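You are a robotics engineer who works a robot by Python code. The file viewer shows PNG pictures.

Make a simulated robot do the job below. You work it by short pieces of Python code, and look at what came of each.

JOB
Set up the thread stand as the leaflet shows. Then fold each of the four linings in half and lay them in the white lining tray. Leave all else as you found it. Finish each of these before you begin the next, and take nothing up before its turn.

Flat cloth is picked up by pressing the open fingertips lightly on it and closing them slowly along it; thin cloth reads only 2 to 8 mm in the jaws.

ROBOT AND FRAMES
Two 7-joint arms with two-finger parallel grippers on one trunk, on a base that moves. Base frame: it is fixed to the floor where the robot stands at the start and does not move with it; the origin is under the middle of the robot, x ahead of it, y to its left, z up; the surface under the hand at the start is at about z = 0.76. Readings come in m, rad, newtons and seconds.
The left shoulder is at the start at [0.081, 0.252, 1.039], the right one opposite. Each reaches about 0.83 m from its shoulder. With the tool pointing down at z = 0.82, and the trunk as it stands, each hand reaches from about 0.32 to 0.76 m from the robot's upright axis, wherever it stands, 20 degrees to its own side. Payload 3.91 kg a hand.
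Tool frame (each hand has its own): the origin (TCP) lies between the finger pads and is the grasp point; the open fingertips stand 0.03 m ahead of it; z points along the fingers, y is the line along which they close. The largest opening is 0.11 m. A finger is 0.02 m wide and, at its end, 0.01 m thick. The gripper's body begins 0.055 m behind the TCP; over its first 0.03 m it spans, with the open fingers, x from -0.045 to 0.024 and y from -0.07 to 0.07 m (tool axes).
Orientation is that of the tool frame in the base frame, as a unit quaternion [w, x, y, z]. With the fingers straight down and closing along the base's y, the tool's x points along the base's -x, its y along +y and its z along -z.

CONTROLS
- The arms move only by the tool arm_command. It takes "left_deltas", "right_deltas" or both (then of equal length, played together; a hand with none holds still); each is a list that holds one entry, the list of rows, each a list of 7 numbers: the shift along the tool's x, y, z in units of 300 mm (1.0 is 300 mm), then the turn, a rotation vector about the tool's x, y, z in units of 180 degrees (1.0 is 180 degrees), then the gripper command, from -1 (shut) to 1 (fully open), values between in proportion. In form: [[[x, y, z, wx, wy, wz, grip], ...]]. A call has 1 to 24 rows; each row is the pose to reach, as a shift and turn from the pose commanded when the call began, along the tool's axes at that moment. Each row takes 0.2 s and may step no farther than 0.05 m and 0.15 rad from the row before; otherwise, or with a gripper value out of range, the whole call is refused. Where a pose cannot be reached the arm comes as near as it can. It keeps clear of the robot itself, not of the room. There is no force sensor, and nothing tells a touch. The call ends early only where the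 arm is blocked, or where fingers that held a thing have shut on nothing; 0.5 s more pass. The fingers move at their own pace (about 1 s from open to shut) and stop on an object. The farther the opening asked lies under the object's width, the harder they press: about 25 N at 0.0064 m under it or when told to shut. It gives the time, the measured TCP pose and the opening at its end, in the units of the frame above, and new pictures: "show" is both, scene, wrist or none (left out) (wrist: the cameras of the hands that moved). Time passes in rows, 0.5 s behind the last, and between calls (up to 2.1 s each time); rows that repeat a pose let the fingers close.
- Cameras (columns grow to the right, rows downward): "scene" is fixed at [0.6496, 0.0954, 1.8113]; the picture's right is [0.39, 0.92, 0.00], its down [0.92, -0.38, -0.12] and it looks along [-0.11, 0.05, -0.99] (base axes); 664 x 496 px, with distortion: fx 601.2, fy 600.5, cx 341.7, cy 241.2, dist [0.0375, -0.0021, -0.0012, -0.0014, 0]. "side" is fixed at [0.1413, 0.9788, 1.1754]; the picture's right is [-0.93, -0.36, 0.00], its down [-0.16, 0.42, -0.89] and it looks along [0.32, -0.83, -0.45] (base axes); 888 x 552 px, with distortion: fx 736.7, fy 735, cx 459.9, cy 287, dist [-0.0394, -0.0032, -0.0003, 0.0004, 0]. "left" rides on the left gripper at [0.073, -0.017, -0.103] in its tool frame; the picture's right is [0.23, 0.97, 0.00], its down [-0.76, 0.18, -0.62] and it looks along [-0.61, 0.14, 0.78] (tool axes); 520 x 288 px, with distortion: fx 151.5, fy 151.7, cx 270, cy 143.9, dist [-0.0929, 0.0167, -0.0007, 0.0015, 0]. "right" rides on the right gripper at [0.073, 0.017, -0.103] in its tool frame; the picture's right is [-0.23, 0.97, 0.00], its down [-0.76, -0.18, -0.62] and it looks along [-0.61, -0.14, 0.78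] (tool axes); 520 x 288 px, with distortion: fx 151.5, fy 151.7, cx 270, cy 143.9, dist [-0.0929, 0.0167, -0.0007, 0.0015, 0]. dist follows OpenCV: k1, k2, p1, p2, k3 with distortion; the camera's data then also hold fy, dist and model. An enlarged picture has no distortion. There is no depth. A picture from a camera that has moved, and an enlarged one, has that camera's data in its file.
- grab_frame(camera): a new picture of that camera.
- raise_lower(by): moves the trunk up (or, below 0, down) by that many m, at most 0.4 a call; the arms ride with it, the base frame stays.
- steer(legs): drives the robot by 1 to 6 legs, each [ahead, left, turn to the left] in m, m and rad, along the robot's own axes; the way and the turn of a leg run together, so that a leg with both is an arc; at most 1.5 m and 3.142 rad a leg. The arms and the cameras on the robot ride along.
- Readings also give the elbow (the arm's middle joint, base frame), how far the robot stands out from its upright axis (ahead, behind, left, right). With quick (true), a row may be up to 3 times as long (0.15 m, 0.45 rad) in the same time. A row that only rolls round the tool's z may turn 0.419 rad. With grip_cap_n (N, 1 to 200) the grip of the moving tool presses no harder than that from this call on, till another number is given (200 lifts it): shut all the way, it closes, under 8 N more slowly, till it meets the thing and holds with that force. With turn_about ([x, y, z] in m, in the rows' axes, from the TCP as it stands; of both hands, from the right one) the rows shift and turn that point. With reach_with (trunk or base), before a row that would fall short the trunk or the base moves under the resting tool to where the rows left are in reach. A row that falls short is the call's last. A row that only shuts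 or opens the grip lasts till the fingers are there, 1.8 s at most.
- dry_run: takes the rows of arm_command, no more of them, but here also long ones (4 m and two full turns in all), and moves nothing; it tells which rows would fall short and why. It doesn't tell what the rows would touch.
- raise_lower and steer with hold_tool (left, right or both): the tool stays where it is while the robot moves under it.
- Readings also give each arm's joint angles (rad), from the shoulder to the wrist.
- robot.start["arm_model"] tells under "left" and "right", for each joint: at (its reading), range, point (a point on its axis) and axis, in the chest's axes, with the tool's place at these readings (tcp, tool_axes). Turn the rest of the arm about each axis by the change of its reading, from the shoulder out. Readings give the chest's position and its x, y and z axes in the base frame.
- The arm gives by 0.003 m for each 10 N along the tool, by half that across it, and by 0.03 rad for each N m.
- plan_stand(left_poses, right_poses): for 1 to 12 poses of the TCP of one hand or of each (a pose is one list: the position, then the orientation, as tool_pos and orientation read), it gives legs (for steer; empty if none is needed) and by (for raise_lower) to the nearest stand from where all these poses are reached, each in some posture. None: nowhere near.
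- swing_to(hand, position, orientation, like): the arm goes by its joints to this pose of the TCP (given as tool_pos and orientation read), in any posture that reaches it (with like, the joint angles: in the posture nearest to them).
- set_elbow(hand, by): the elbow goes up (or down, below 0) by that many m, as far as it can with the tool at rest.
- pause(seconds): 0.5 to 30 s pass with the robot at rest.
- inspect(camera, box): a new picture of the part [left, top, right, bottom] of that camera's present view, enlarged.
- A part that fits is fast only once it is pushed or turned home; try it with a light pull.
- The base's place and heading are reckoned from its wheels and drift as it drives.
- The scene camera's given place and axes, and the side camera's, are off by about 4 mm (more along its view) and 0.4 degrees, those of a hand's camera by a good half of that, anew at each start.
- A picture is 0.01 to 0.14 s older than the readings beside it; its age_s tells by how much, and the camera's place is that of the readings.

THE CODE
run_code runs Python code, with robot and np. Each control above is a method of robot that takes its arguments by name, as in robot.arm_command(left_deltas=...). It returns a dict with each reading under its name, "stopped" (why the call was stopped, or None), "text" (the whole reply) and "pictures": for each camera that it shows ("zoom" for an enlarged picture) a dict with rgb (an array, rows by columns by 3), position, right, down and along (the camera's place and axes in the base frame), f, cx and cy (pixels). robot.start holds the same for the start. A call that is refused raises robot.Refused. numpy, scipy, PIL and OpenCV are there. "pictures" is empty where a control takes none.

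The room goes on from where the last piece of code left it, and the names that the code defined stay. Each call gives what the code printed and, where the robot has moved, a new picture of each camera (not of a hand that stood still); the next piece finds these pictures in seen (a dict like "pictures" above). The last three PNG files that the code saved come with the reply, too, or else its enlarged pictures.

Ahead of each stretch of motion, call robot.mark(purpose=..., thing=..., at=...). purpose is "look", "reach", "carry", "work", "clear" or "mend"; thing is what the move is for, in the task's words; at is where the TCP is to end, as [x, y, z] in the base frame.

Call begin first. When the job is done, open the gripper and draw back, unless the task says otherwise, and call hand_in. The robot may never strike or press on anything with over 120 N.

Request:
begin()

```text
The code runs in /workdir/runs/start0.
time_s: 0.0
left_tool_pos: [0.449, 0.2268, 1.015]
left_orientation: [0.001, -0.002, 1.0, 0.004]
left_width: 0.1099
left_joint angles: [2.374, 0.85, -1.312, 1.97, 1.874, -1.899, 1.192]
left_elbow: [0.3152, 0.483, 1.099]
right_tool_pos: [0.4184, -0.1139, 0.9932]
right_orientation: [-0.004, 0.004, 1.0, 0.001]
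right_width: 0.1099
right_joint angles: [2.367, 0.578, -1.351, 2.016, -1.255, 1.789, -1.639]
right_elbow: [0.368, -0.409, 1.1071]
trunk travel left (down, up): [-0.301, 0.214]
robot x, y, heading: [0.003, 0.0007, 0.0]
stands out: [0.5, 0.32, 0.55, 0.47]
chest position: [0.0638, 0.0002, 1.0503]
chest axes: [[0.8331, 0.0, -0.5531], [0.0, 1.0, 0.0], [0.5531, 0.0, 0.8331]]
at 0 s; pictures: scene, right, left, side
```

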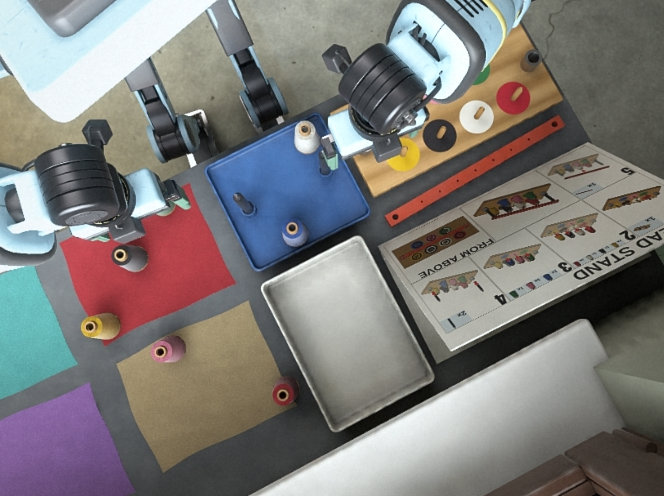

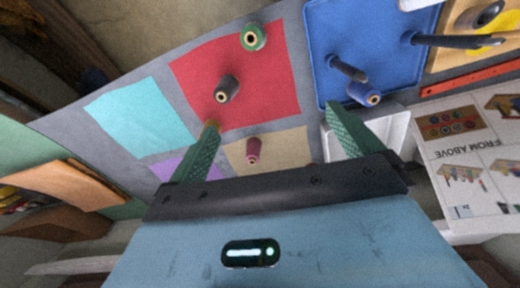

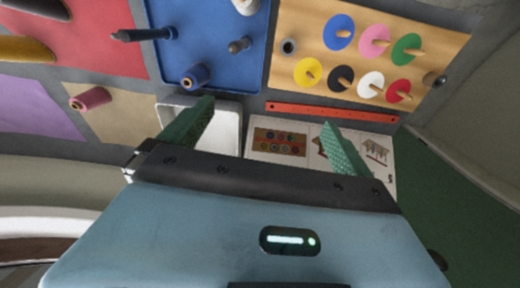

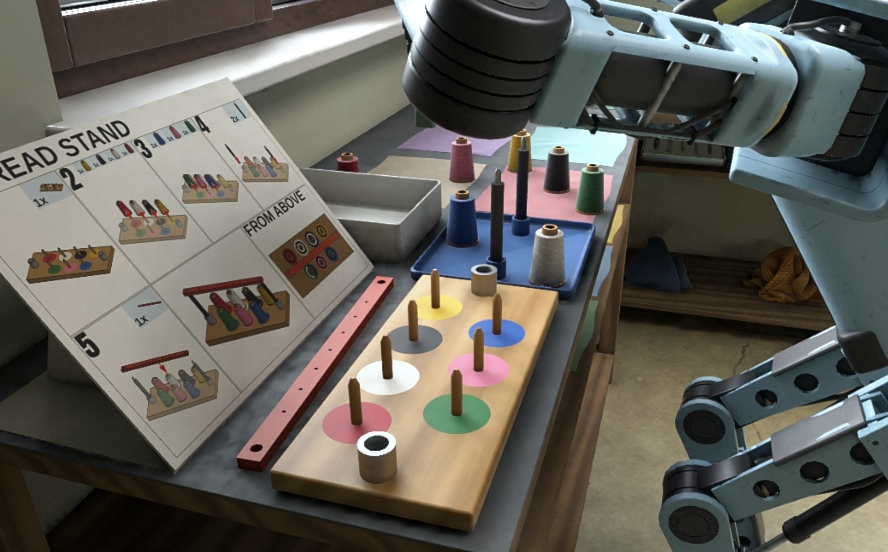

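```python
import numpy as np, cv2
from PIL import Image
print(robot.start.keys())
for k,v in robot.start['pictures'].items():
    print(k,{a:(b if a!='rgb' else b.shape) for a,b in v.items()})
r=robot.inspect(camera='side',box=[0,70,380,480])
print(r.keys()); print({a:(b if a!='rgb' else b.shape) for a,b in r['pictures']['zoom'].items()})
r=robot.inspect(camera='scene',box=[370,130,664,370])
print(robot.start['arm_model'])
```

```text
dict_keys(['stopped', 'text', 'time_s', 'left_tool_pos', 'left_orientation', 'left_width', 'left_joint angles', 'left_elbow', 'right_tool_pos', 'right_orientation', 'right_width', 'right_joint angles', 'right_elbow', 'trunk travel left (down, up)', 'robot x, y, heading', 'stands out', 'chest position', 'chest axes', 'pictures', 'arm_model'])
scene {'position': array([0.6496, 0.0954, 1.8113]), 'right': array([0.386 , 0.9225, 0.    ]), 'down': array([ 0.9158, -0.3833, -0.12  ]), 'along': array([-0.1107,  0.0463, -0.9928]), 'f': 601.2, 'cx': 341.7, 'cy': 241.2, 'fy': 600.5, 'dist': array([ 0.0375, -0.0021, -0.0012, -0.0014,  0.    ]), 'model': 'radial', 'age_s': 0.086, 'rgb': (496, 664, 3)}
right {'position': array([ 0.3455, -0.0964,  1.0975]), 'right': array([0.2354, 0.9719, 0.0024]), 'down': array([ 0.763 , -0.1862,  0.6189]), 'along': array([ 0.6019, -0.1439, -0.7855]), 'f': 151.5, 'cx': 270.0, 'cy': 143.9, 'fy': 151.7, 'dist': array([-0.0929,  0.0167, -0.0007,  0.0015,  0.    ]), 'model': 'radial', 'age_s': 0.024, 'rgb': (288, 520, 3)}
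left {'position': array([0.3758, 0.2093, 1.1174]), 'right': array([-0.2311,  0.9729,  0.0062]), 'down': array([0.7588, 0.1763, 0.6269]), 'along': array([ 0.6088,  0.1496, -0.779 ]), 'f': 151.5, 'cx': 270.0, 'cy': 143.9, 'fy': 151.7, 'dist': array([-0.0929,  0.0167, -0.0007,  0.0015,  0.    ]), 'model': 'radial', 'age_s': 0.041, 'rgb': (288, 520, 3)}
side {'position': array([0.1413, 0.9788, 1.1754]), 'right': array([-0.9331, -0.3597,  0.    ]), 'down': array([-0.1617,  0.4194, -0.8933]), 'along': array([ 0.3213, -0.8335, -0.4495]), 'f': 736.7, 'cx': 459.9, 'cy': 287.0, 'fy': 735.0, 'dist': array([-0.0394, -0.0032, -0.0003,  0.0004,  0.    ]), 'model': 'radial', 'age_s': 0.065, 'rgb': (552, 888, 3)}
dict_keys(['stopped', 'text', '1.31 times; it has an f, cx and cy of its own', 'pictures'])
{'position': array([0.1413, 0.9788, 1.1754]), 'right': array([-0.9331, -0.3597,  0.    ]), 'down': array([-0.1617,  0.4194, -0.8933]), 'along': array([ 0.3213, -0.8335, -0.4495]), 'f': 964.7, 'cx': 624.2, 'cy': 290.6, 'age_s': 0.065, 'rgb': (549, 888, 3)}
{'left': {'at': [2.37295, 0.84963, -1.31319, 1.9703, 1.87483, -1.89909, 1.19258], 'range': [[-1.15192, 2.96706], [-0.40143, 2.56563], [-2.56563, 2.56563], [0.03491, 2.51327], [-2.86234, 2.86234], [-2.00713, 2.00713], [-3.00197, 3.00197]], 'point': [[0.02, 0.182, 0.0], [0.02, 0.252, 0.0], [0.0658, 0.327, 0.0474], [0.1824, 0.4828, 0.1789], [0.2104, 0.4095, 0.2454], [0.2351, 0.2256, 0.3414], [0.2656, 0.226, 0.2956]], 'axis': [[0.0, -1.0, 0.0], [-0.7188, 0.0, 0.6952], [-0.459, -0.751, -0.4747], [0.8281, -0.1682, -0.5347], [-0.1178, 0.8803, -0.4595], [-0.7708, -0.3728, -0.5166], [-0.5546, -0.0062, 0.8321]], 'slides': [False, False, False, False, False, False, False], 'tcp': [0.3404, 0.2268, 0.1833], 'tool_axes': [[-0.8321, -0.0039, -0.5546],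 [-0.0067, 1.0, 0.003], [0.5546, 0.0062, -0.8321]]}, 'right': {'at': [2.36736, 0.57753, -1.35088, 2.01568, -1.25419, 1.78809, -1.63939], 'range': [[-1.15192, 2.96706], [-0.40143, 2.56563], [-2.56563, 2.56563], [0.03491, 2.51327], [-2.86234, 2.86234], [-2.00713, 2.00713], [-3.00197, 3.00197]], 'point': [[0.02, -0.182, 0.0], [0.02, -0.252, 0.0], [0.0785, -0.3065, 0.0598], [0.2215, -0.4091, 0.2154], [0.2345, -0.3177, 0.2605], [0.2227, -0.1145, 0.3072], [0.2528, -0.1143, 0.2612]], 'axis': [[0.0, -1.0, 0.0], [0.7149, 0.0, -0.6992], [0.5858, -0.5459, 0.599], [-0.781, -0.1828, 0.5972], [-0.0567, 0.973, 0.2237], [-0.8342, 0.077, -0.546], [0.5478, 0.0026, -0.8366]], 'slides': [False, False, False, False, False, False, False], 'tcp': [0.3268, -0.114, 0.1482], 'tool_axes': [[-0.8366, 0.0084, -0.5478], [0.0056, 1.0, 0.0068], [0.5478, 0.0026, -0.8366]]}}
at 0 s; pictures: 002_zoom.png, 003_zoom.png
```

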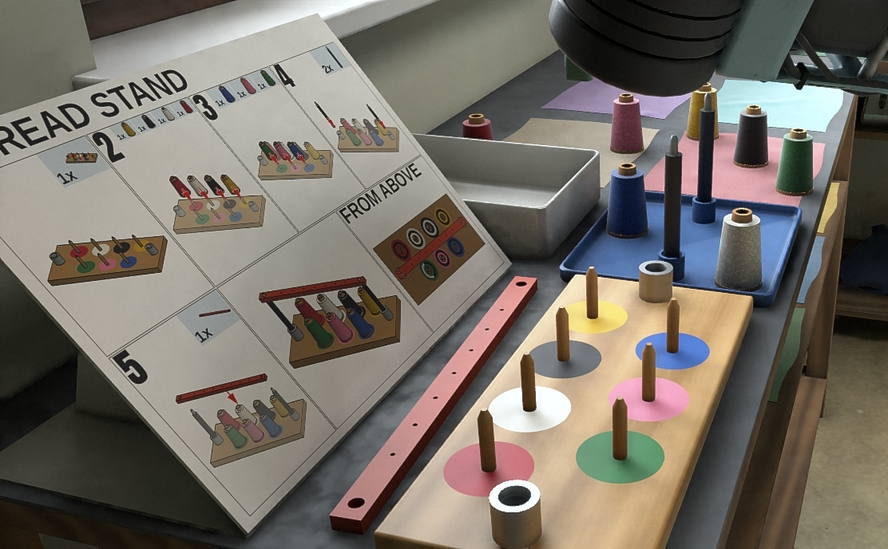

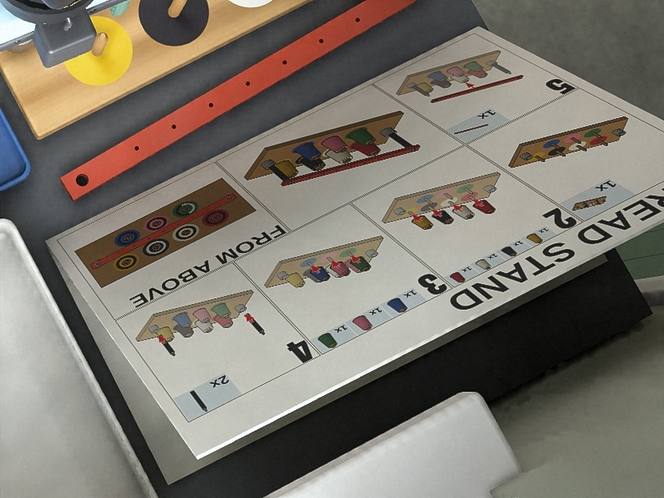

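```python
r=robot.inspect(camera='side',box=[10,130,200,300])
r=robot.inspect(camera='side',box=[140,90,320,250])
r=robot.inspect(camera='side',box=[90,200,360,440])
```

```text
at 0 s; pictures: 004_zoom.png, 005_zoom.png, 006_zoom.png
```

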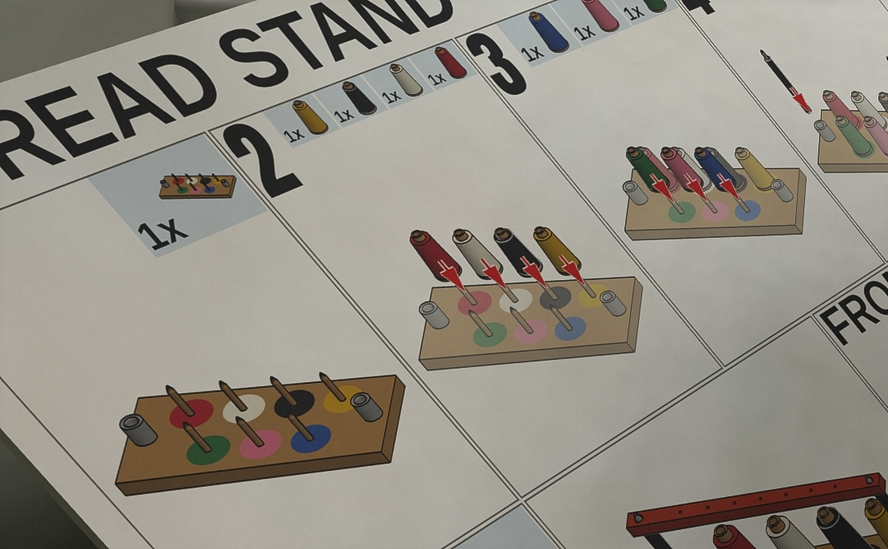

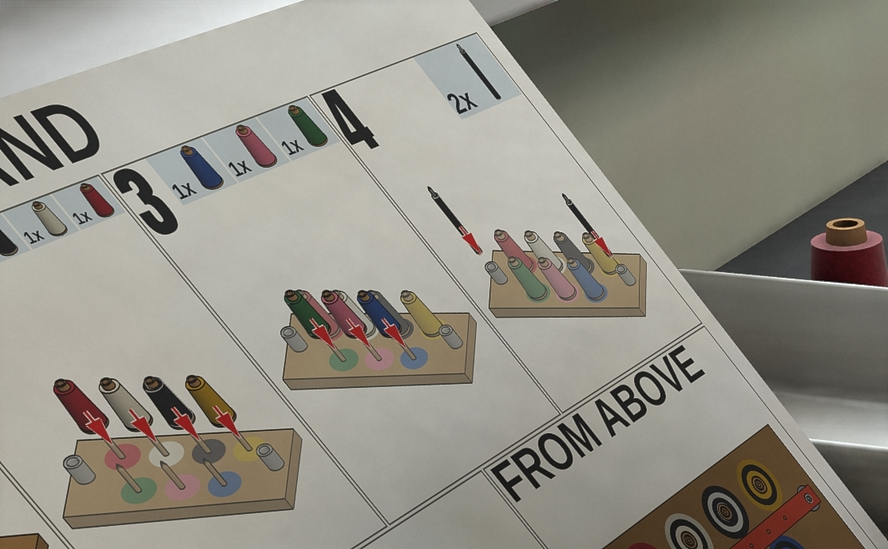

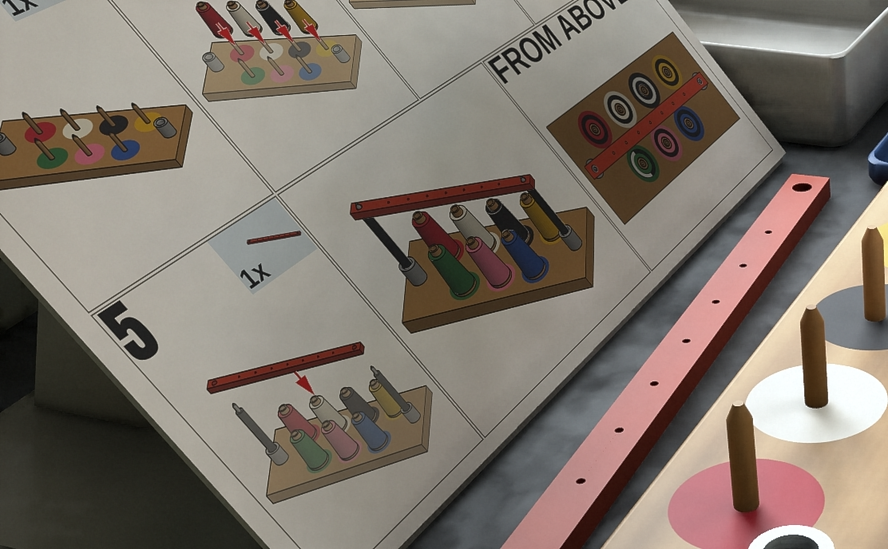

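```python
r=robot.inspect(camera='side',box=[410,120,630,310])
r=robot.inspect(camera='side',box=[290,250,570,500])
r=robot.inspect(camera='scene',box=[195,100,385,280])
```

```text
at 0 s; pictures: 007_zoom.png, 008_zoom.png, 009_zoom.png
```

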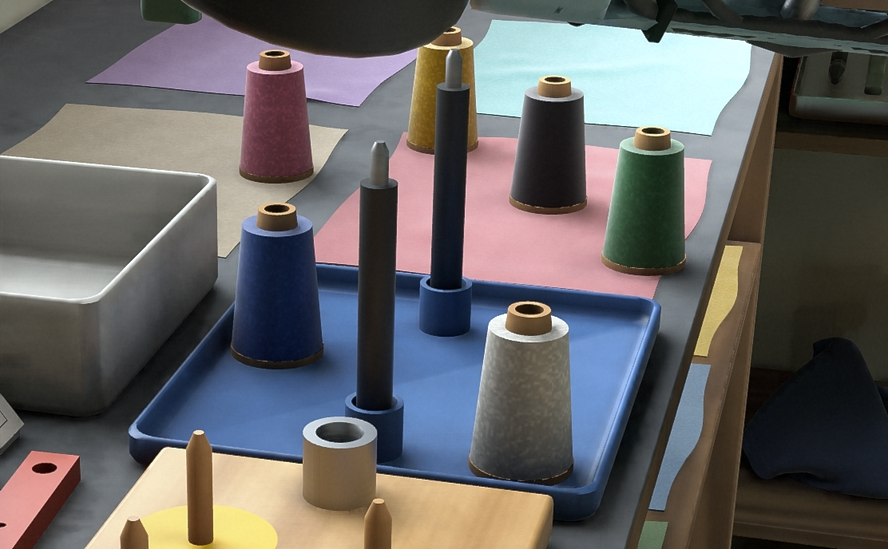

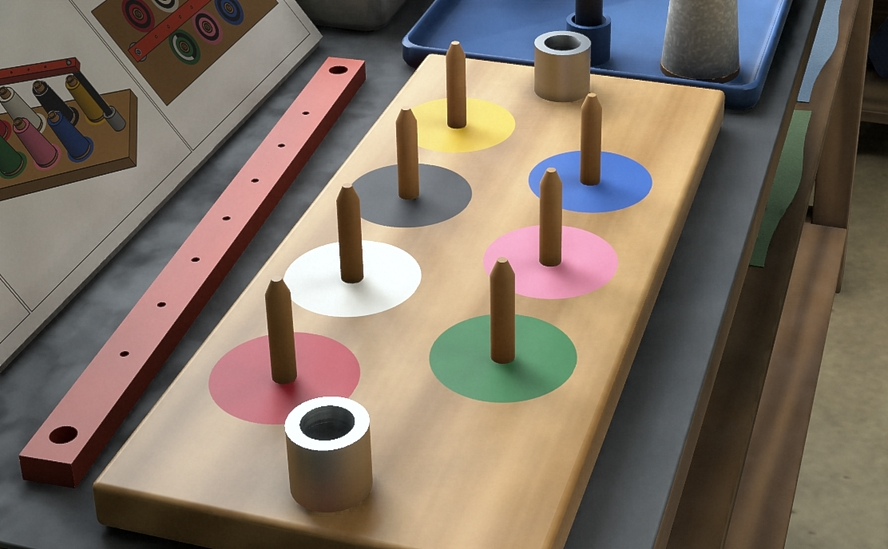

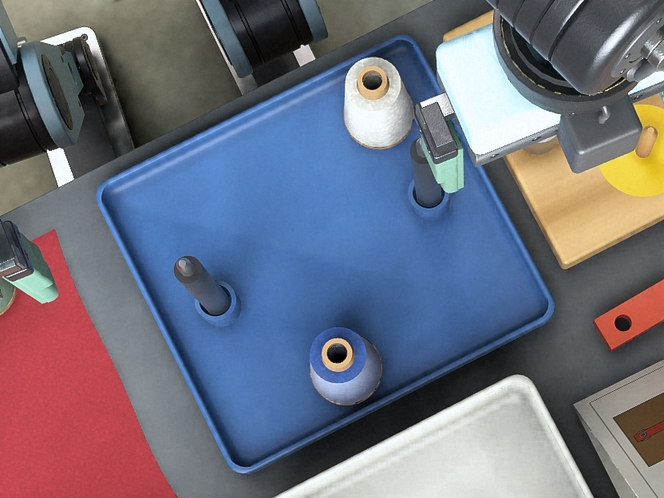

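```python
r=robot.inspect(camera='scene',box=[0,170,320,496])
r=robot.inspect(camera='scene',box=[330,20,590,230])
r=robot.inspect(camera='right',box=[40,0,330,200])
```

```text
at 0 s; pictures: 010_zoom.png, 011_zoom.png, 012_zoom.png
```

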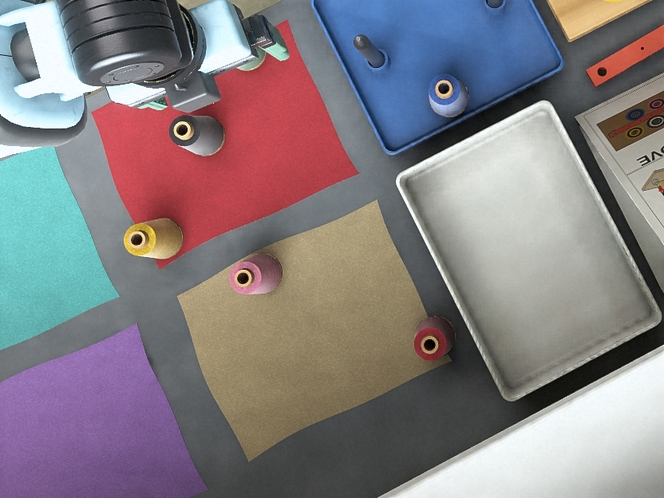

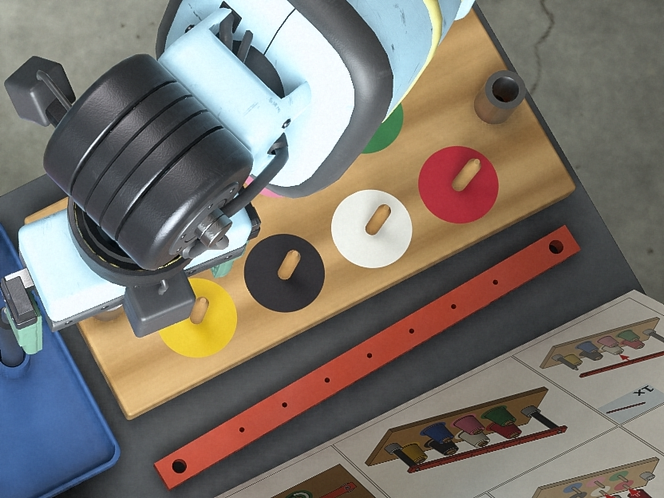

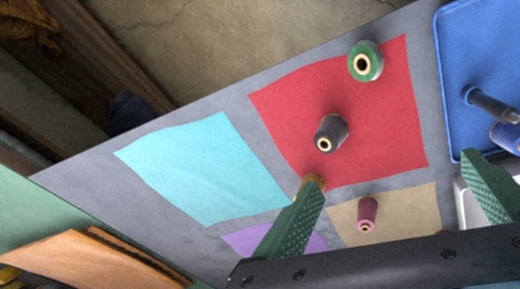

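```python
import numpy as np, cv2, os
from PIL import Image, ImageDraw
from scipy.spatial.transform import Rotation as Rot, Slerp
np.set_printoptions(precision=4,suppress=True,linewidth=150)
def camR(p): return np.array([p['right'],p['down'],p['along']],float)
def Kmat(p): return np.array([[p['f'],0,p['cx']],[0,p.get('fy',p['f']),p['cy']],[0,0,1.]])
def ray(p,uv):
    uv=np.array(uv,float).reshape(-1,1,2)
    d=np.array(p.get('dist',np.zeros(5)),float)
    n=cv2.undistortPointsIter(uv,Kmat(p),d,None,None,(3,100,1e-10)).reshape(-1,2)
    v=np.c_[n,np.ones(len(n))]@camR(p)
    v/=np.linalg.norm(v,axis=1)[:,None]
    return v[0] if len(v)==1 else v
def onz(p,uv,z):
    v=ray(p,uv); o=np.array(p['position'])
    if v.ndim==1: return o+v*(z-o[2])/v[2]
    return o+v*((z-o[2])/v[:,2])[:,None]
def proj(p,X):
    X=np.array(X,float).reshape(-1,3)
    c=(X-np.array(p['position']))@camR(p).T
    d=np.array(p.get('dist',np.zeros(5)),float)
    uv,_=cv2.projectPoints(c,np.zeros(3),np.zeros(3),Kmat(p),d)
    uv=uv.reshape(-1,2)
    return uv[0] if len(uv)==1 else uv
def tri(*obs):
    A=np.zeros((3,3));b=np.zeros(3);L=[]
    for p,uv in obs:
        v=ray(p,uv);M=np.eye(3)-np.outer(v,v);A+=M;b+=M@np.array(p['position']);L.append((M,np.array(p['position'])))
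    X=np.linalg.solve(A,b)
    return X,[round(float(np.linalg.norm(M@(X-o))),4) for M,o in L]
Z={}
def zoom(cam,box,name=None):
    r=robot.inspect(camera=cam,box=[int(round(b)) for b in box]); p=r['pictures']['zoom']
    if name: Z[name]=p
    return p
def save(p,name,scale=1):
    im=Image.fromarray(p['rgb'] if isinstance(p,dict) else p)
    if scale!=1: im=im.resize((int(im.width*scale),int(im.height*scale)),Image.BICUBIC)
    im.save(name)
S0=robot.start['pictures']
a=zoom('scene',[385,100,496,183],'sc_b1')
a=zoom('scene',[455,45,566,128],'sc_b2')
a=zoom('side',[350,260,540,378],'sd_b1')
for k in Z: print(k,Z[k]['f'],Z[k]['cx'],Z[k]['cy'],Z[k]['rgb'].shape)
```

```text
sc_b1 3602.2 -259.1 845.2 (498, 664, 3)
sc_b2 3615.4 -678.3 1174.5 (498, 664, 3)
sd_b1 3415.8 513.3 125.5 (549, 888, 3)
at 0 s; pictures: 013_zoom.png, 014_zoom.png, 015_zoom.png
```

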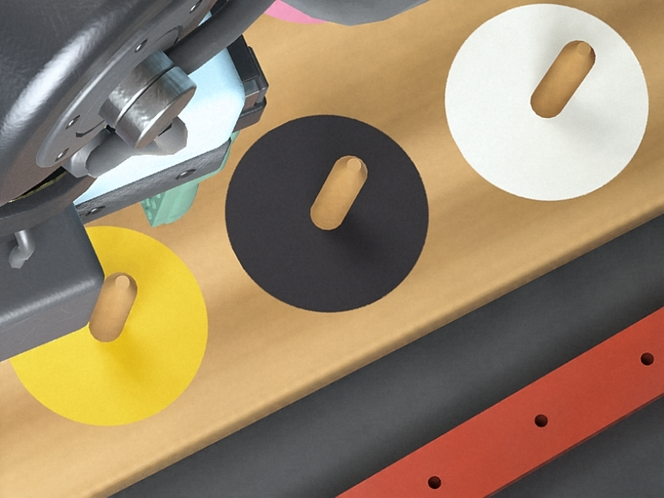

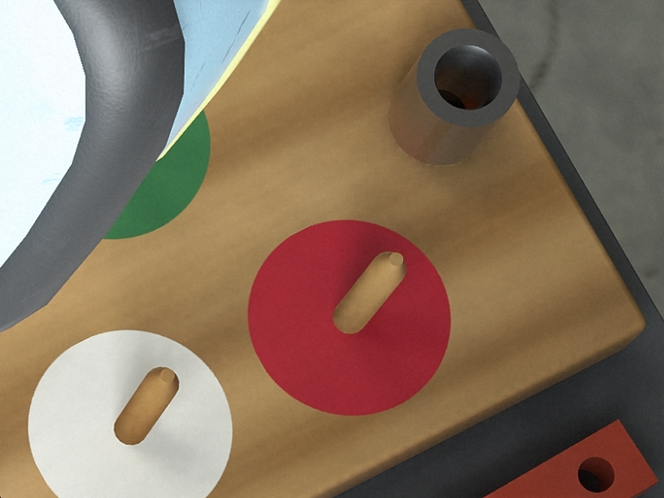

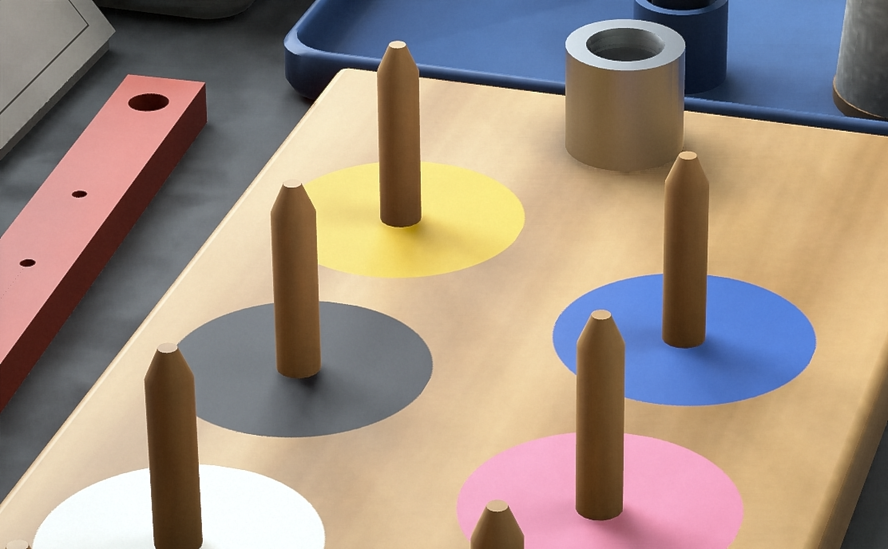

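```python
a=zoom('side',[225,365,500,490],'sd_b2')
a=zoom('side',[440,130,620,245],'sd_t1')
a=zoom('side',[430,185,610,300],'sd_t2')
```

```text
at 0 s; pictures: 016_zoom.png, 017_zoom.png, 018_zoom.png
```

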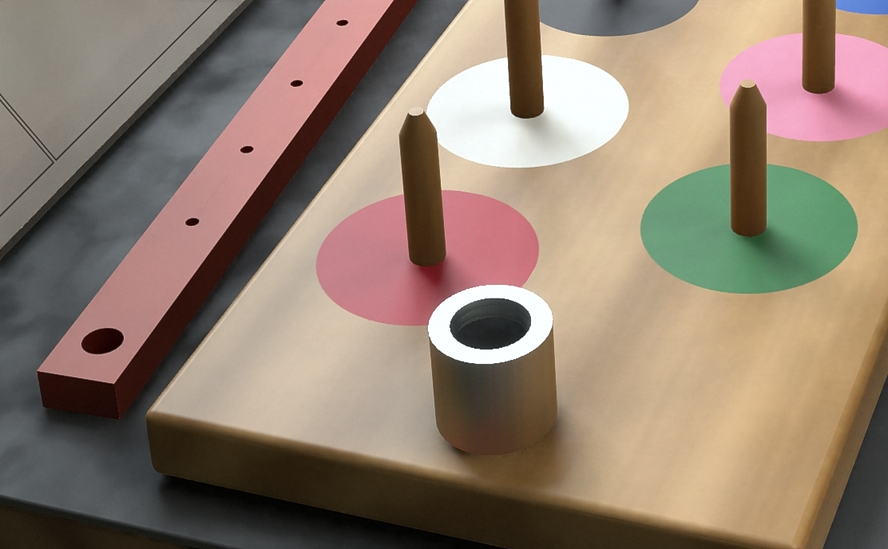

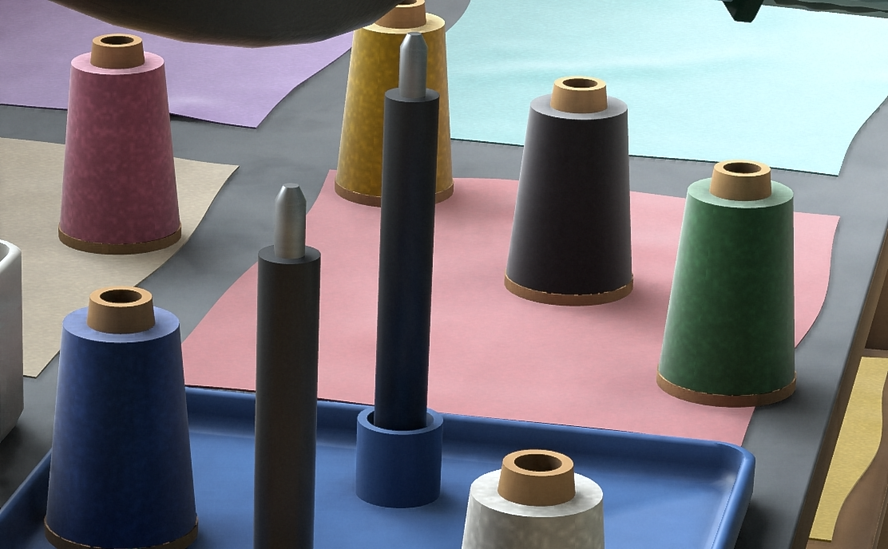

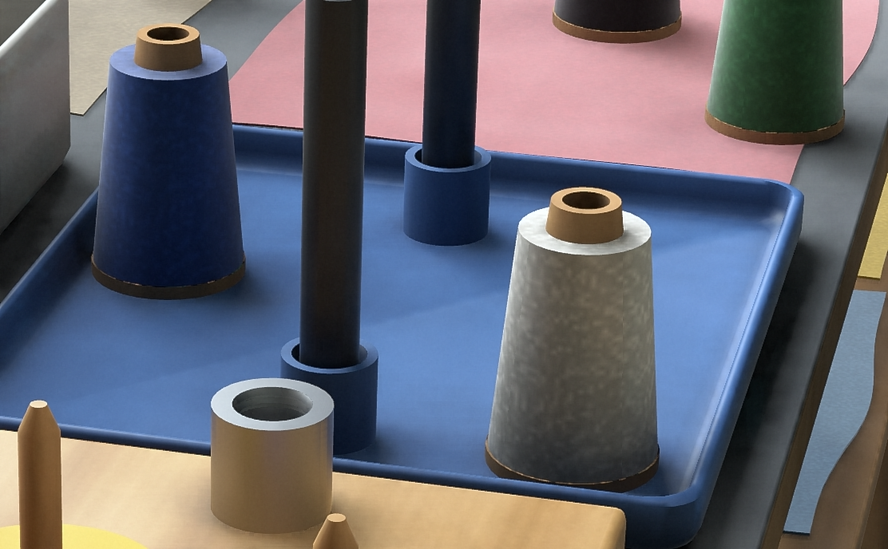

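```python
a=zoom('scene',[215,175,326,258],'sc_t1')
a=zoom('scene',[60,235,220,370],'sc_c1')
a=zoom('scene',[265,110,376,193],'sc_t2')
```

```text
at 0 s; pictures: 019_zoom.png, 020_zoom.png, 021_zoom.png
```

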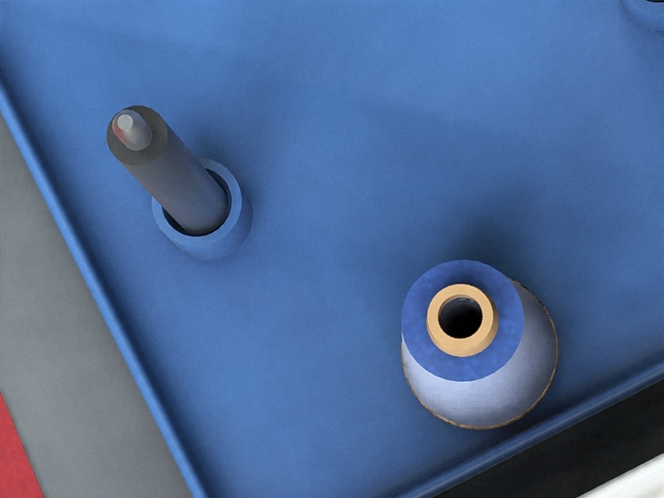

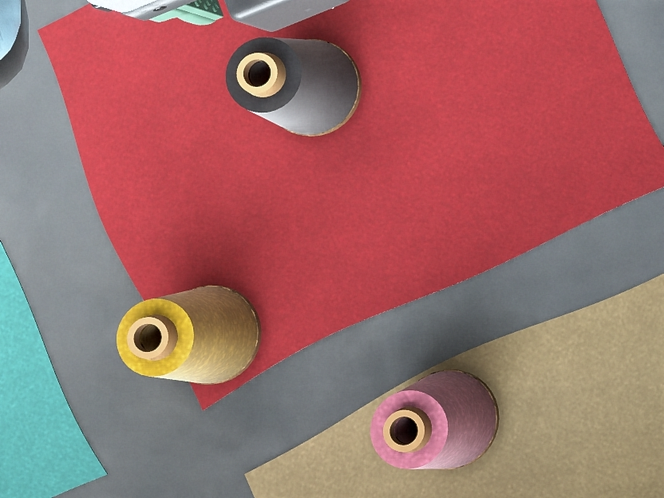

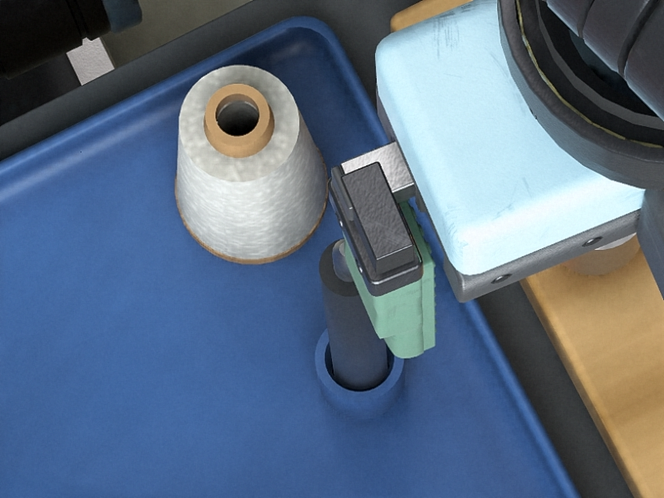

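```python
M={
'pinY':[('sc_b1',(123,281)),('sd_b1',(397.5,44))],
'pinK':[('sc_b1',(354,164)),('sd_b1',(292,183))],
'pinW':[('sc_b1',(583,48.5)),('sd_b1',(167,347.5))],
'pinR':[('sc_b2',(396,259.5)),('sd_b2',(416,111))],
'discY':[('sc_b1',(106,326)),('sd_b1',(401,217))],
'discK':[('sc_b1',(327,213)),('sd_b1',(299,366))],
'discW':[('sc_b1',(546.5,102)),('sd_b2',(527.5,109))],
'discR':[('sc_b2',(349.5,317.5)),('sd_b2',(428,255))],
'sockL':[('sc_b2',(468,77)),('sd_b2',(490.5,323))],
'barL':[('sc_b2',(596,474)),('sd_b2',(102,341))],
'post2':[('sc_t1',(125,121.5)),('sd_t1',(414,34))],
'post2sh':[('sc_t1',(136,135)),('sd_t1',(412,95))],
'cup2':[('sc_t1',(197,203)),('sd_t2',(448,159))],
'blue':[('sc_t1',(460.5,317)),('sd_t1',(121,296))],
'white':[('sc_t2',(238,116)),('sd_t1',(538,462))],
'black':[('sc_c1',(259,74)),('sd_t1',(580,83))],
'pink':[('sc_c1',(404.5,430)),('sd_t1',(117.5,40))],
'cup1':[('sc_t2',(359,363)),('sd_t2',(329,355))],
}
P={}
for k,o in M.items():
    X,e=tri(*[(Z[n],uv) for n,uv in o]); P[k]=X; print(k,X,e)
```

```text
pinY [0.4331 0.3015 0.8262] [0.001, 0.001]
pinK [0.4272 0.3751 0.8259] [0.0009, 0.0009]
pinW [0.4214 0.4487 0.8256] [0.0008, 0.0008]
pinR [0.4155 0.5226 0.8253] [0.0009, 0.0009]
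discY [0.4332 0.3013 0.7792] [0.0011, 0.0011]
discK [0.4271 0.375  0.7791] [0.001, 0.001]
discW [0.4212 0.4488 0.7787] [0.001, 0.001]
discR [0.4152 0.5227 0.7784] [0.001, 0.001]
sockL [0.3689 0.5733 0.8063] [0.0009, 0.0009]
barL [0.4855 0.5748 0.7678] [0.0005, 0.0005]
post2 [0.4195 0.0154 0.9046] [0.0011, 0.0011]
post2sh [0.4194 0.0152 0.8864] [0.0011, 0.0011]
cup2 [0.4192 0.0152 0.7844] [0.0013, 0.0013]
blue [0.488  0.074  0.8353] [0.0012, 0.0012]
white [0.3417 0.1564 0.8355] [0.0016, 0.0016]
black [ 0.421  -0.2002  0.8323] [0.0018, 0.0018]
pink [ 0.5921 -0.1953  0.8324] [0.001, 0.001]
cup1 [0.4078 0.1639 0.784 ] [0.0017, 0.0017]
at 0 s; pictures: none, as the robot has not moved
```

```python
a=zoom('scene',[235,345,346,428],'sc_red')
a=zoom('side',[290,130,460,260],'sd_tray')
a=zoom('scene',[245,225,450,440],'sc_tray')
P['yellow']=onz(Z['sc_c1'],(147,338),0.8324)
print('yellow',P['yellow'])
print('green',onz(Z['sd_t1'],(742,167),0.8324), onz(S0['right'],(251,38),0.8324), 'black by right cam',onz(S0['right'],(221.5,96.5),0.8324))
for k,n,uv,z in [('pinB','sd_b1',(687.5,155),0.826),('pinP','sd_b1',(601,314),0.8257),('pinG','sd_b2',(748,84),0.8254),('sockR','sd_b1',(625.5,44),0.8073),('barR','sd_b1',(148,102),0.769),('post1','sd_t1',(290.5,186),0.9046)]:
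    P[k]=onz(Z[n],uv,z); print(k,P[k])
```

```text
yellow [ 0.5126 -0.2845  0.8324]
green [ 0.3461 -0.1254  0.8324] [ 0.3483 -0.1256  0.8324] black by right cam [ 0.4215 -0.2048  0.8324]
pinB [0.3494 0.3306 0.826 ]
pinP [0.3435 0.4042 0.8257]
pinG [0.3373 0.4784 0.8254]
sockR [0.3945 0.2435 0.8073]
barR [0.5283 0.2474 0.769 ]
post1 [0.4064 0.1641 0.9046]
at 0 s; pictures: 022_zoom.png, 023_zoom.png, 024_zoom.png
```

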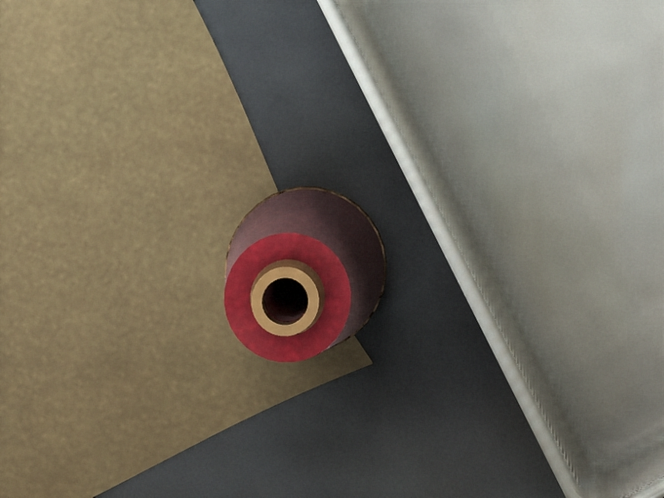

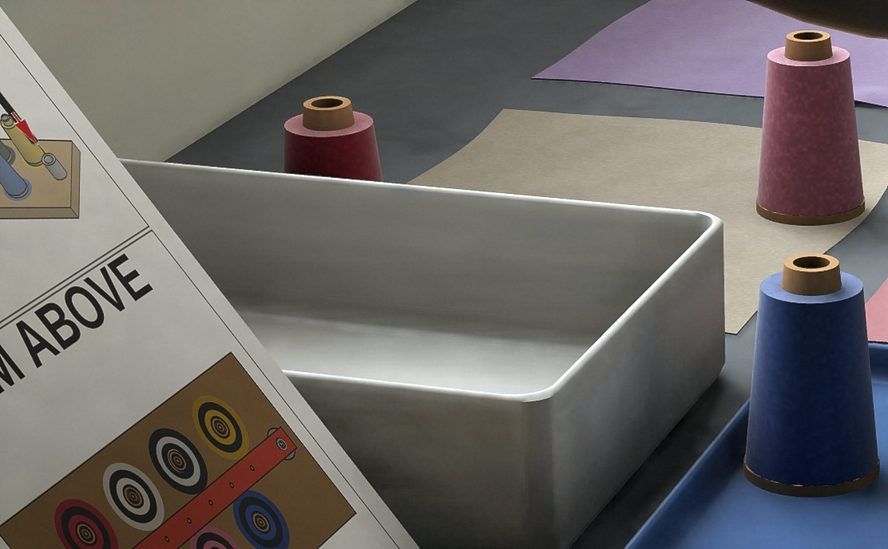

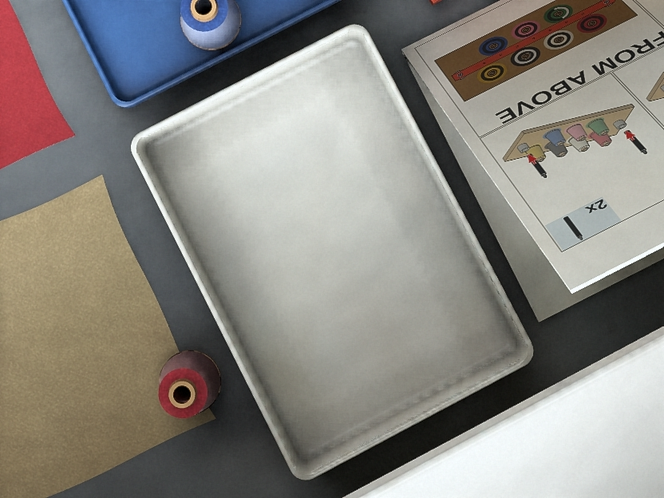

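```python
X,e=tri((Z['sc_red'],(285,301)),(Z['sd_tray'],(326.5,103)));P['red']=X;print('red',X,e)
print('tray corner',tri((Z['sc_tray'],(135,143)),(Z['sd_tray'],(716,217))), tri((Z['sc_tray'],(360,28)),(Z['sd_tray'],(540,398))))
print('tan corners',tri((Z['sc_red'],(373,364)),(Z['sd_tray'],(405,190))))
print('tan c',tri((Z['sc_tray'],(102,175)),(Z['sd_tray'],(737,333))))
print('red cloth c',tri((Z['sc_c1'],(202,409)),(Z['sd_t1'],(330,170))),tri((Z['sc_c1'],(38,32)),(Z['sd_t1'],(840,216))))
print('tan c2',tri((Z['sc_c1'],(244,476)),(Z['sd_t1'],(239,165))))
print('teal c',tri((Z['sc_c1'],(107,475)),(Z['sd_t1'],(445,139))))
sc=S0['scene'];sd=S0['side']
for n,pts in dict(red=[(60,243),(190,184),(236,284),(104,344)],tan=[(117,364),(249,301),(297,404),(163,472)],teal=[(34,265),(77,364),(0,399)],purple=[(0,418),(90,383),(134,494)]).items():
    print(n,onz(sc,pts,0.758))
print('tray',onz(Z['sc_tray'],[(127,141),(362,20),(540,358),(297,485)],0.825))
print('leaflet',tri((sc,(379,244)),(sd,(375,264))),tri((sc,(450,349)),(sd,(228,77))),tri((sc,(587,142)),(sd,(175,470))))
print('board',onz(sd,[(272,472),(472,513),(558,291),(421,274)],0.779))
def diam(n,a,b,X):
    p=Z[n]; d=np.dot(X-p['position'],p['along']); return abs(b-a)*d/p['f']
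print('cone base',diam('sd_t2',485,661,P['white']-[0,0,.07]),'thread top',diam('sd_t2',517,652,P['white']),'core',diam('sd_t2',551,621,P['white']),'hole',diam('sd_t2',563,609,P['white']))
print('pin',diam('sd_b2',730,767,P['pinG']),'tip',diam('sd_b2',740,756,P['pinG']),'disc',diam('sd_b2',640,857,P['pinG']-[0,0,.047]))
print('sock out',diam('sd_b2',428,553,P['sockL']),'in',diam('sd_b2',449,531,P['sockL']))
print('post',diam('sd_t1',257,320,P['post1']),'pin',diam('sd_t1',275,306,P['post1']),'tip',diam('sd_t1',283,298,P['post1']))
print('bar hole',diam('sd_b2',81,123,P['barL']),'bar',onz(Z['sd_b2'],[(38,372),(114,383)],0.7678))
print(np.linalg.norm(P['sockL']-P['sockR']),np.linalg.norm(P['barL']-P['barR']))
```

```text
red [ 0.7314 -0.0407  0.8318] [0.0004, 0.0004]
tray corner (array([ 0.5567, -0.0085,  0.8168]), [0.0015, 0.0015]) (array([0.5421, 0.1713, 0.8159]), [0.0019, 0.0019])
tan corners (array([ 0.7338, -0.0432,  0.7959]), [0.0294, 0.0294])
tan c (array([ 0.5643, -0.0463,  0.7581]), [0.0012, 0.0012])
red cloth c (array([ 0.5424, -0.3012,  0.7581]), [0.0008, 0.0008]) (array([ 0.344 , -0.3129,  0.7584]), [0.002, 0.002])
tan c2 (array([ 0.5784, -0.2939,  0.7581]), [0.0013, 0.0013])
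teal c (array([ 0.5339, -0.3645,  0.7495]), [0.0211, 0.0211])
red [[ 0.3454 -0.3107  0.758 ]
 [ 0.3335 -0.0647  0.758 ]
 [ 0.5305 -0.0549  0.758 ]
 [ 0.5391 -0.3004  0.758 ]]
tan [[ 0.5795 -0.2916  0.758 ]
 [ 0.5668 -0.0449  0.758 ]
 [ 0.761  -0.0337  0.758 ]
 [ 0.7763 -0.2813  0.758 ]]
teal [[ 0.3647 -0.3645  0.758 ]
 [ 0.5531 -0.3536  0.758 ]
 [ 0.5579 -0.4902  0.758 ]]
purple [[ 0.5875 -0.5     0.758 ]
 [ 0.5916 -0.3441  0.758 ]
 [ 0.7903 -0.3374  0.758 ]]
tray [[ 0.5553 -0.0117  0.825 ]
 [ 0.54    0.175   0.825 ]
 [ 0.8053  0.1967  0.825 ]
 [ 0.8191  0.0085  0.825 ]]
leaflet (array([0.5618, 0.2016, 0.7681]), [0.0014, 0.0014]) (array([0.7482, 0.2104, 0.9994]), [0.0002, 0.0002]) (array([0.5374, 0.6174, 0.761 ]), [0.0004, 0.0004])
board [[0.4462 0.6062 0.779 ]
 [0.2812 0.5908 0.779 ]
 [0.3124 0.2118 0.779 ]
 [0.4826 0.2276 0.779 ]]
cone base 0.04691369483919975 thread top 0.03477284478582196 core 0.018030363963018794 hole 0.011848524889983779
pin 0.009983514175752722 tip 0.00431719531924442 disc 0.06049279827268195
sock out 0.030538976376022233 in 0.020033568502670584
post 0.015963022285843394 pin 0.007854820489859448 tip 0.0038007195918674753
bar hole 0.011211575598655665 bar [[0.4933 0.5912 0.7678]
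 [0.4722 0.5877 0.7678]]
0.33074034848689116 0.330182645902919
at 0 s; pictures: none, as the robot has not moved
```

```python
AM=robot.start['arm_model']
def q2R(q): return Rot.from_quat([q[1],q[2],q[3],q[0]]).as_matrix()
def R2q(R):
    q=Rot.from_matrix(R).as_quat(); return [float(q[3]),float(q[0]),float(q[1]),float(q[2])]
R0=np.diag([-1.,1,-1])
def Rz(a): return Rot.from_euler('z',a,degrees=True).as_matrix()
def Ry(a): return Rot.from_euler('y',a,degrees=True).as_matrix()
def Rx(a): return Rot.from_euler('x',a,degrees=True).as_matrix()
def down(yaw=0,pitch=0,roll=0): return Rz(yaw)@Ry(-pitch)@Rx(roll)@R0   # pitch>0: fingers point forward
ST=dict(robot.start)
def chest(st=None):
    st=st or ST
    return np.array(st['chest position'],float),np.array(st['chest axes'],float).T
def fk(h,q,st=None,full=False):
    m=AM[h];R=np.eye(3);t=np.zeros(3);pts=[];axs=[]
    for i in range(7):
        a=np.array(m['axis'][i]);a=a/np.linalg.norm(a);p=np.array(m['point'][i])
        pts.append(R@p+t);axs.append(R@a)
        Ri=Rot.from_rotvec(a*(q[i]-m['at'][i])).as_matrix()
        t=R@(p-Ri@p)+t;R=R@Ri
    tcp=R@np.array(m['tcp'])+t;Rt=R@np.array(m['tool_axes']).T
    c,C=chest(st)
    if full: return C@tcp+c,C@Rt,np.array(pts)@C.T+c,np.array(axs)@C.T
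    return C@tcp+c,C@Rt
for h in('left','right'): print(fk(h,ST[h+'_joint angles'],full=True))
CMD={h:(np.array(ST[h+'_tool_pos'],float),R0.copy()) for h in('left','right')}
GR={'left':1.0,'right':1.0}
def rows_from(h,poses):
    p0,Rc=CMD[h];rows=[]
    for p,R,g in poses:
        rows.append([float(x) for x in list(Rc.T@(np.array(p)-p0)/0.3)+list(Rot.from_matrix(Rc.T@R).as_rotvec()/np.pi)+[g]])
    return rows
def dry(h,poses):
    r=robot.dry_run(**{h+'_deltas':[rows_from(h,[(p,R,1.) for p,R in poses])]}); return r['text']
for n in ['yellow','red','pink','green']:
  for yaw in(0,-45):
    p=P[n]
    print(n,yaw,dry('left',[([p[0],p[1],0.93],down(yaw)),([p[0],p[1],0.815],down(yaw))]))
```

```text
(array([0.449 , 0.2271, 1.0155]), array([[-1.    , -0.0041,  0.0045],
       [-0.004 ,  1.    ,  0.0054],
       [-0.0045,  0.0054, -1.    ]]), array([[0.0805, 0.1822, 1.0392],
       [0.0805, 0.2522, 1.0392],
       [0.1448, 0.3272, 1.0535],
       [0.3145, 0.4831, 1.0987],
       [0.3746, 0.4099, 1.1388],
       [0.4482, 0.2261, 1.2054],
       [0.4485, 0.2264, 1.1504]]), array([[ 0.    , -1.    ,  0.    ],
       [-0.2153,  0.    ,  0.9765],
       [-0.6445, -0.7512, -0.1422],
       [ 0.3959, -0.1689, -0.9026],
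       [-0.3521,  0.8799, -0.3192],
       [-0.9276, -0.3735, -0.0062],
       [-0.0045, -0.0054,  1.    ]]))
(array([ 0.4181, -0.1141,  0.9928]), array([[-1.    ,  0.0092, -0.006 ],
       [ 0.0092,  1.    ,  0.0015],
       [ 0.006 ,  0.0015, -1.    ]]), array([[ 0.0805, -0.1818,  1.0392],
       [ 0.0805, -0.2518,  1.0392],
       [ 0.1623, -0.3063,  1.0567],
       [ 0.3674, -0.409 ,  1.1071],
       [ 0.4032, -0.3176,  1.1375],
       [ 0.4193, -0.1144,  1.1829],
       [ 0.4189, -0.1143,  1.1279]]), array([[ 0.    , -1.    ,  0.    ],
       [ 0.2085,  0.    , -0.978 ],
       [ 0.8192, -0.5463,  0.1747],
       [-0.32  , -0.1826,  0.9296],
       [ 0.0768,  0.973 ,  0.2176],
       [-0.997 ,  0.0774,  0.0061],
       [-0.006 ,  0.0015, -1.    ]]))
yellow 0 left hand would fall short: row 1, 2 (row 1: the arm would meet the other arm; short by 0.22 m and 0.0 rad; no clear posture reaches the last pose from here; it does with the base 0.0 m ahead and -0.2 to the left; with reach_with the robot looks for a place from which the rows are in reach)
yellow -45 left hand would fall short: row 1, 2 (row 1: the arm would meet the other arm; short by 0.22 m and 0.332 rad; no clear posture reaches the last pose from here; it does with the base 0.0 m ahead and -0.2 to the left; with reach_with the robot looks for a place from which the rows are in reach)
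red 0 left hand would fall short: row 1, 2 (row 1: the arm would meet the robot's body; short by 0.089 m and 0.0 rad; no clear posture reaches the last pose from here; it does with the base 0.2 m ahead and 0.0 to the left; with reach_with the robot looks for a place from which the rows are in reach)
red -45 left hand would fall short: row 1, 2 (row 1: the arm would meet the robot's body; short by 0.089 m and 0.175 rad; no clear posture reaches the last pose from here; it does with the base 0.2 m ahead and 0.0 to the left; with reach_with the robot looks for a place from which the rows are in reach)
pink 0 left hand would fall short: row 1, 2 (row 1: the arm would meet the robot's body; short by 0.102 m and 0.0 rad; no clear posture reaches the last pose from here; it does with the base 0.071 m ahead and -0.071 to the left; it does with the tool turned by [-0.367, -0.367, 0.0] rad about the base axes; with reach_with the robot looks for a place from which the rows are in reach)
pink -45 left hand would fall short: row 1, 2 (row 1: the arm would meet the robot's body; short by 0.102 m and 0.175 rad; no clear posture reaches the last pose from here; it does with the base 0.071 m ahead and -0.071 to the left; it does with the tool turned by [-0.367, -0.367, 0.0] rad about the base axes; with reach_with the robot looks for a place from which the rows are in reach)
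Traceback (most recent call last):
  File "code11", line 38, in <module>
    p=P[n]
      ~^^^
KeyError: 'green'
at 0 s; pictures: scene, side
```

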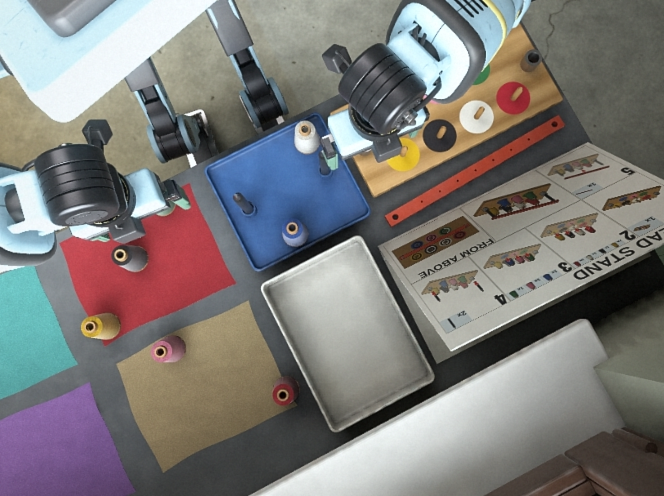

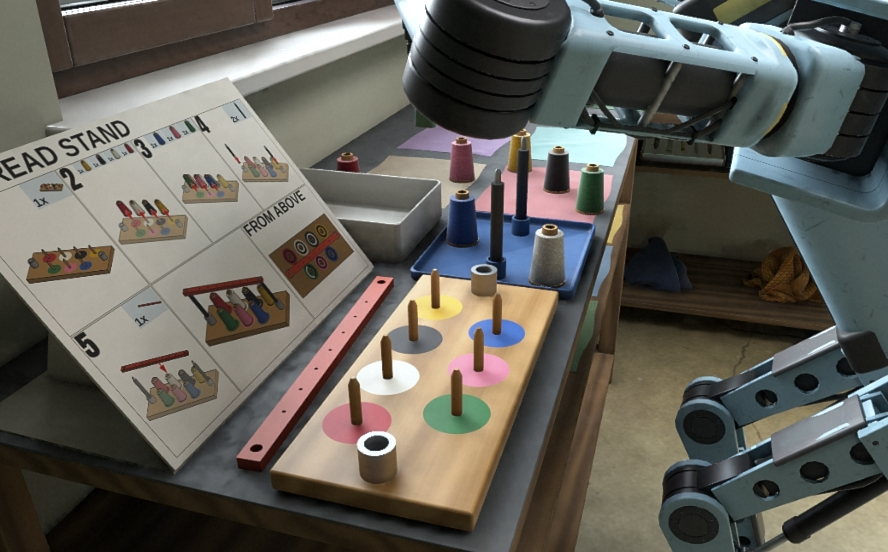

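```python
P['green']=np.array([0.3455,-0.125,0.8324])
def pose(p,R): return [float(x) for x in p]+R2q(R)
for pitch in (0,20,35):
    L=[pose([*P[n][:2],0.815],down(-30,pitch)) for n in['yellow','black','red','pink','green']]+[pose([*P[n][:2],0.84],down(0,pitch)) for n in['pinR','pinG','pinB','white']]+[pose([*P['sockL'][:2],0.92],down(0,0))]
    r=robot.plan_stand(left_poses=L); print(pitch,r['text'])
a=zoom('scene',[100,0,330,200]); a=zoom('side',[560,250,888,552])
print('table edge',onz(sc,[(165,180),(340,97)],0.758),onz(sd,[(505,552),(634,140)],0.758))
print('knees',tri((sc,(168,135)),(sd,(712,420))),tri((sc,(263,100)),(sd,(712,520))))
```

```text
0 legs: [[0.0, -0.075, 0.0], [0.0, 0.0, -1.047]]
by: 0.2
20 legs: [[0.0, -0.075, 0.0], [0.0, 0.0, -1.047]]
by: 0.2
35 legs: [[0.0, 0.0, -1.047]]
by: 0.2
table edge [[ 0.3098 -0.1029  0.758 ]
 [ 0.288   0.2435  0.758 ]] [[ 0.2521  0.5991  0.758 ]
 [ 0.3459 -0.5704  0.758 ]]
knees (array([ 0.1021, -0.1215,  0.4125]), [0.003, 0.003]) (array([0.093 , 0.1167, 0.4014]), [0.0075, 0.0075])
at 0 s; pictures: scene, side, 035_zoom.png, 036_zoom.png
```

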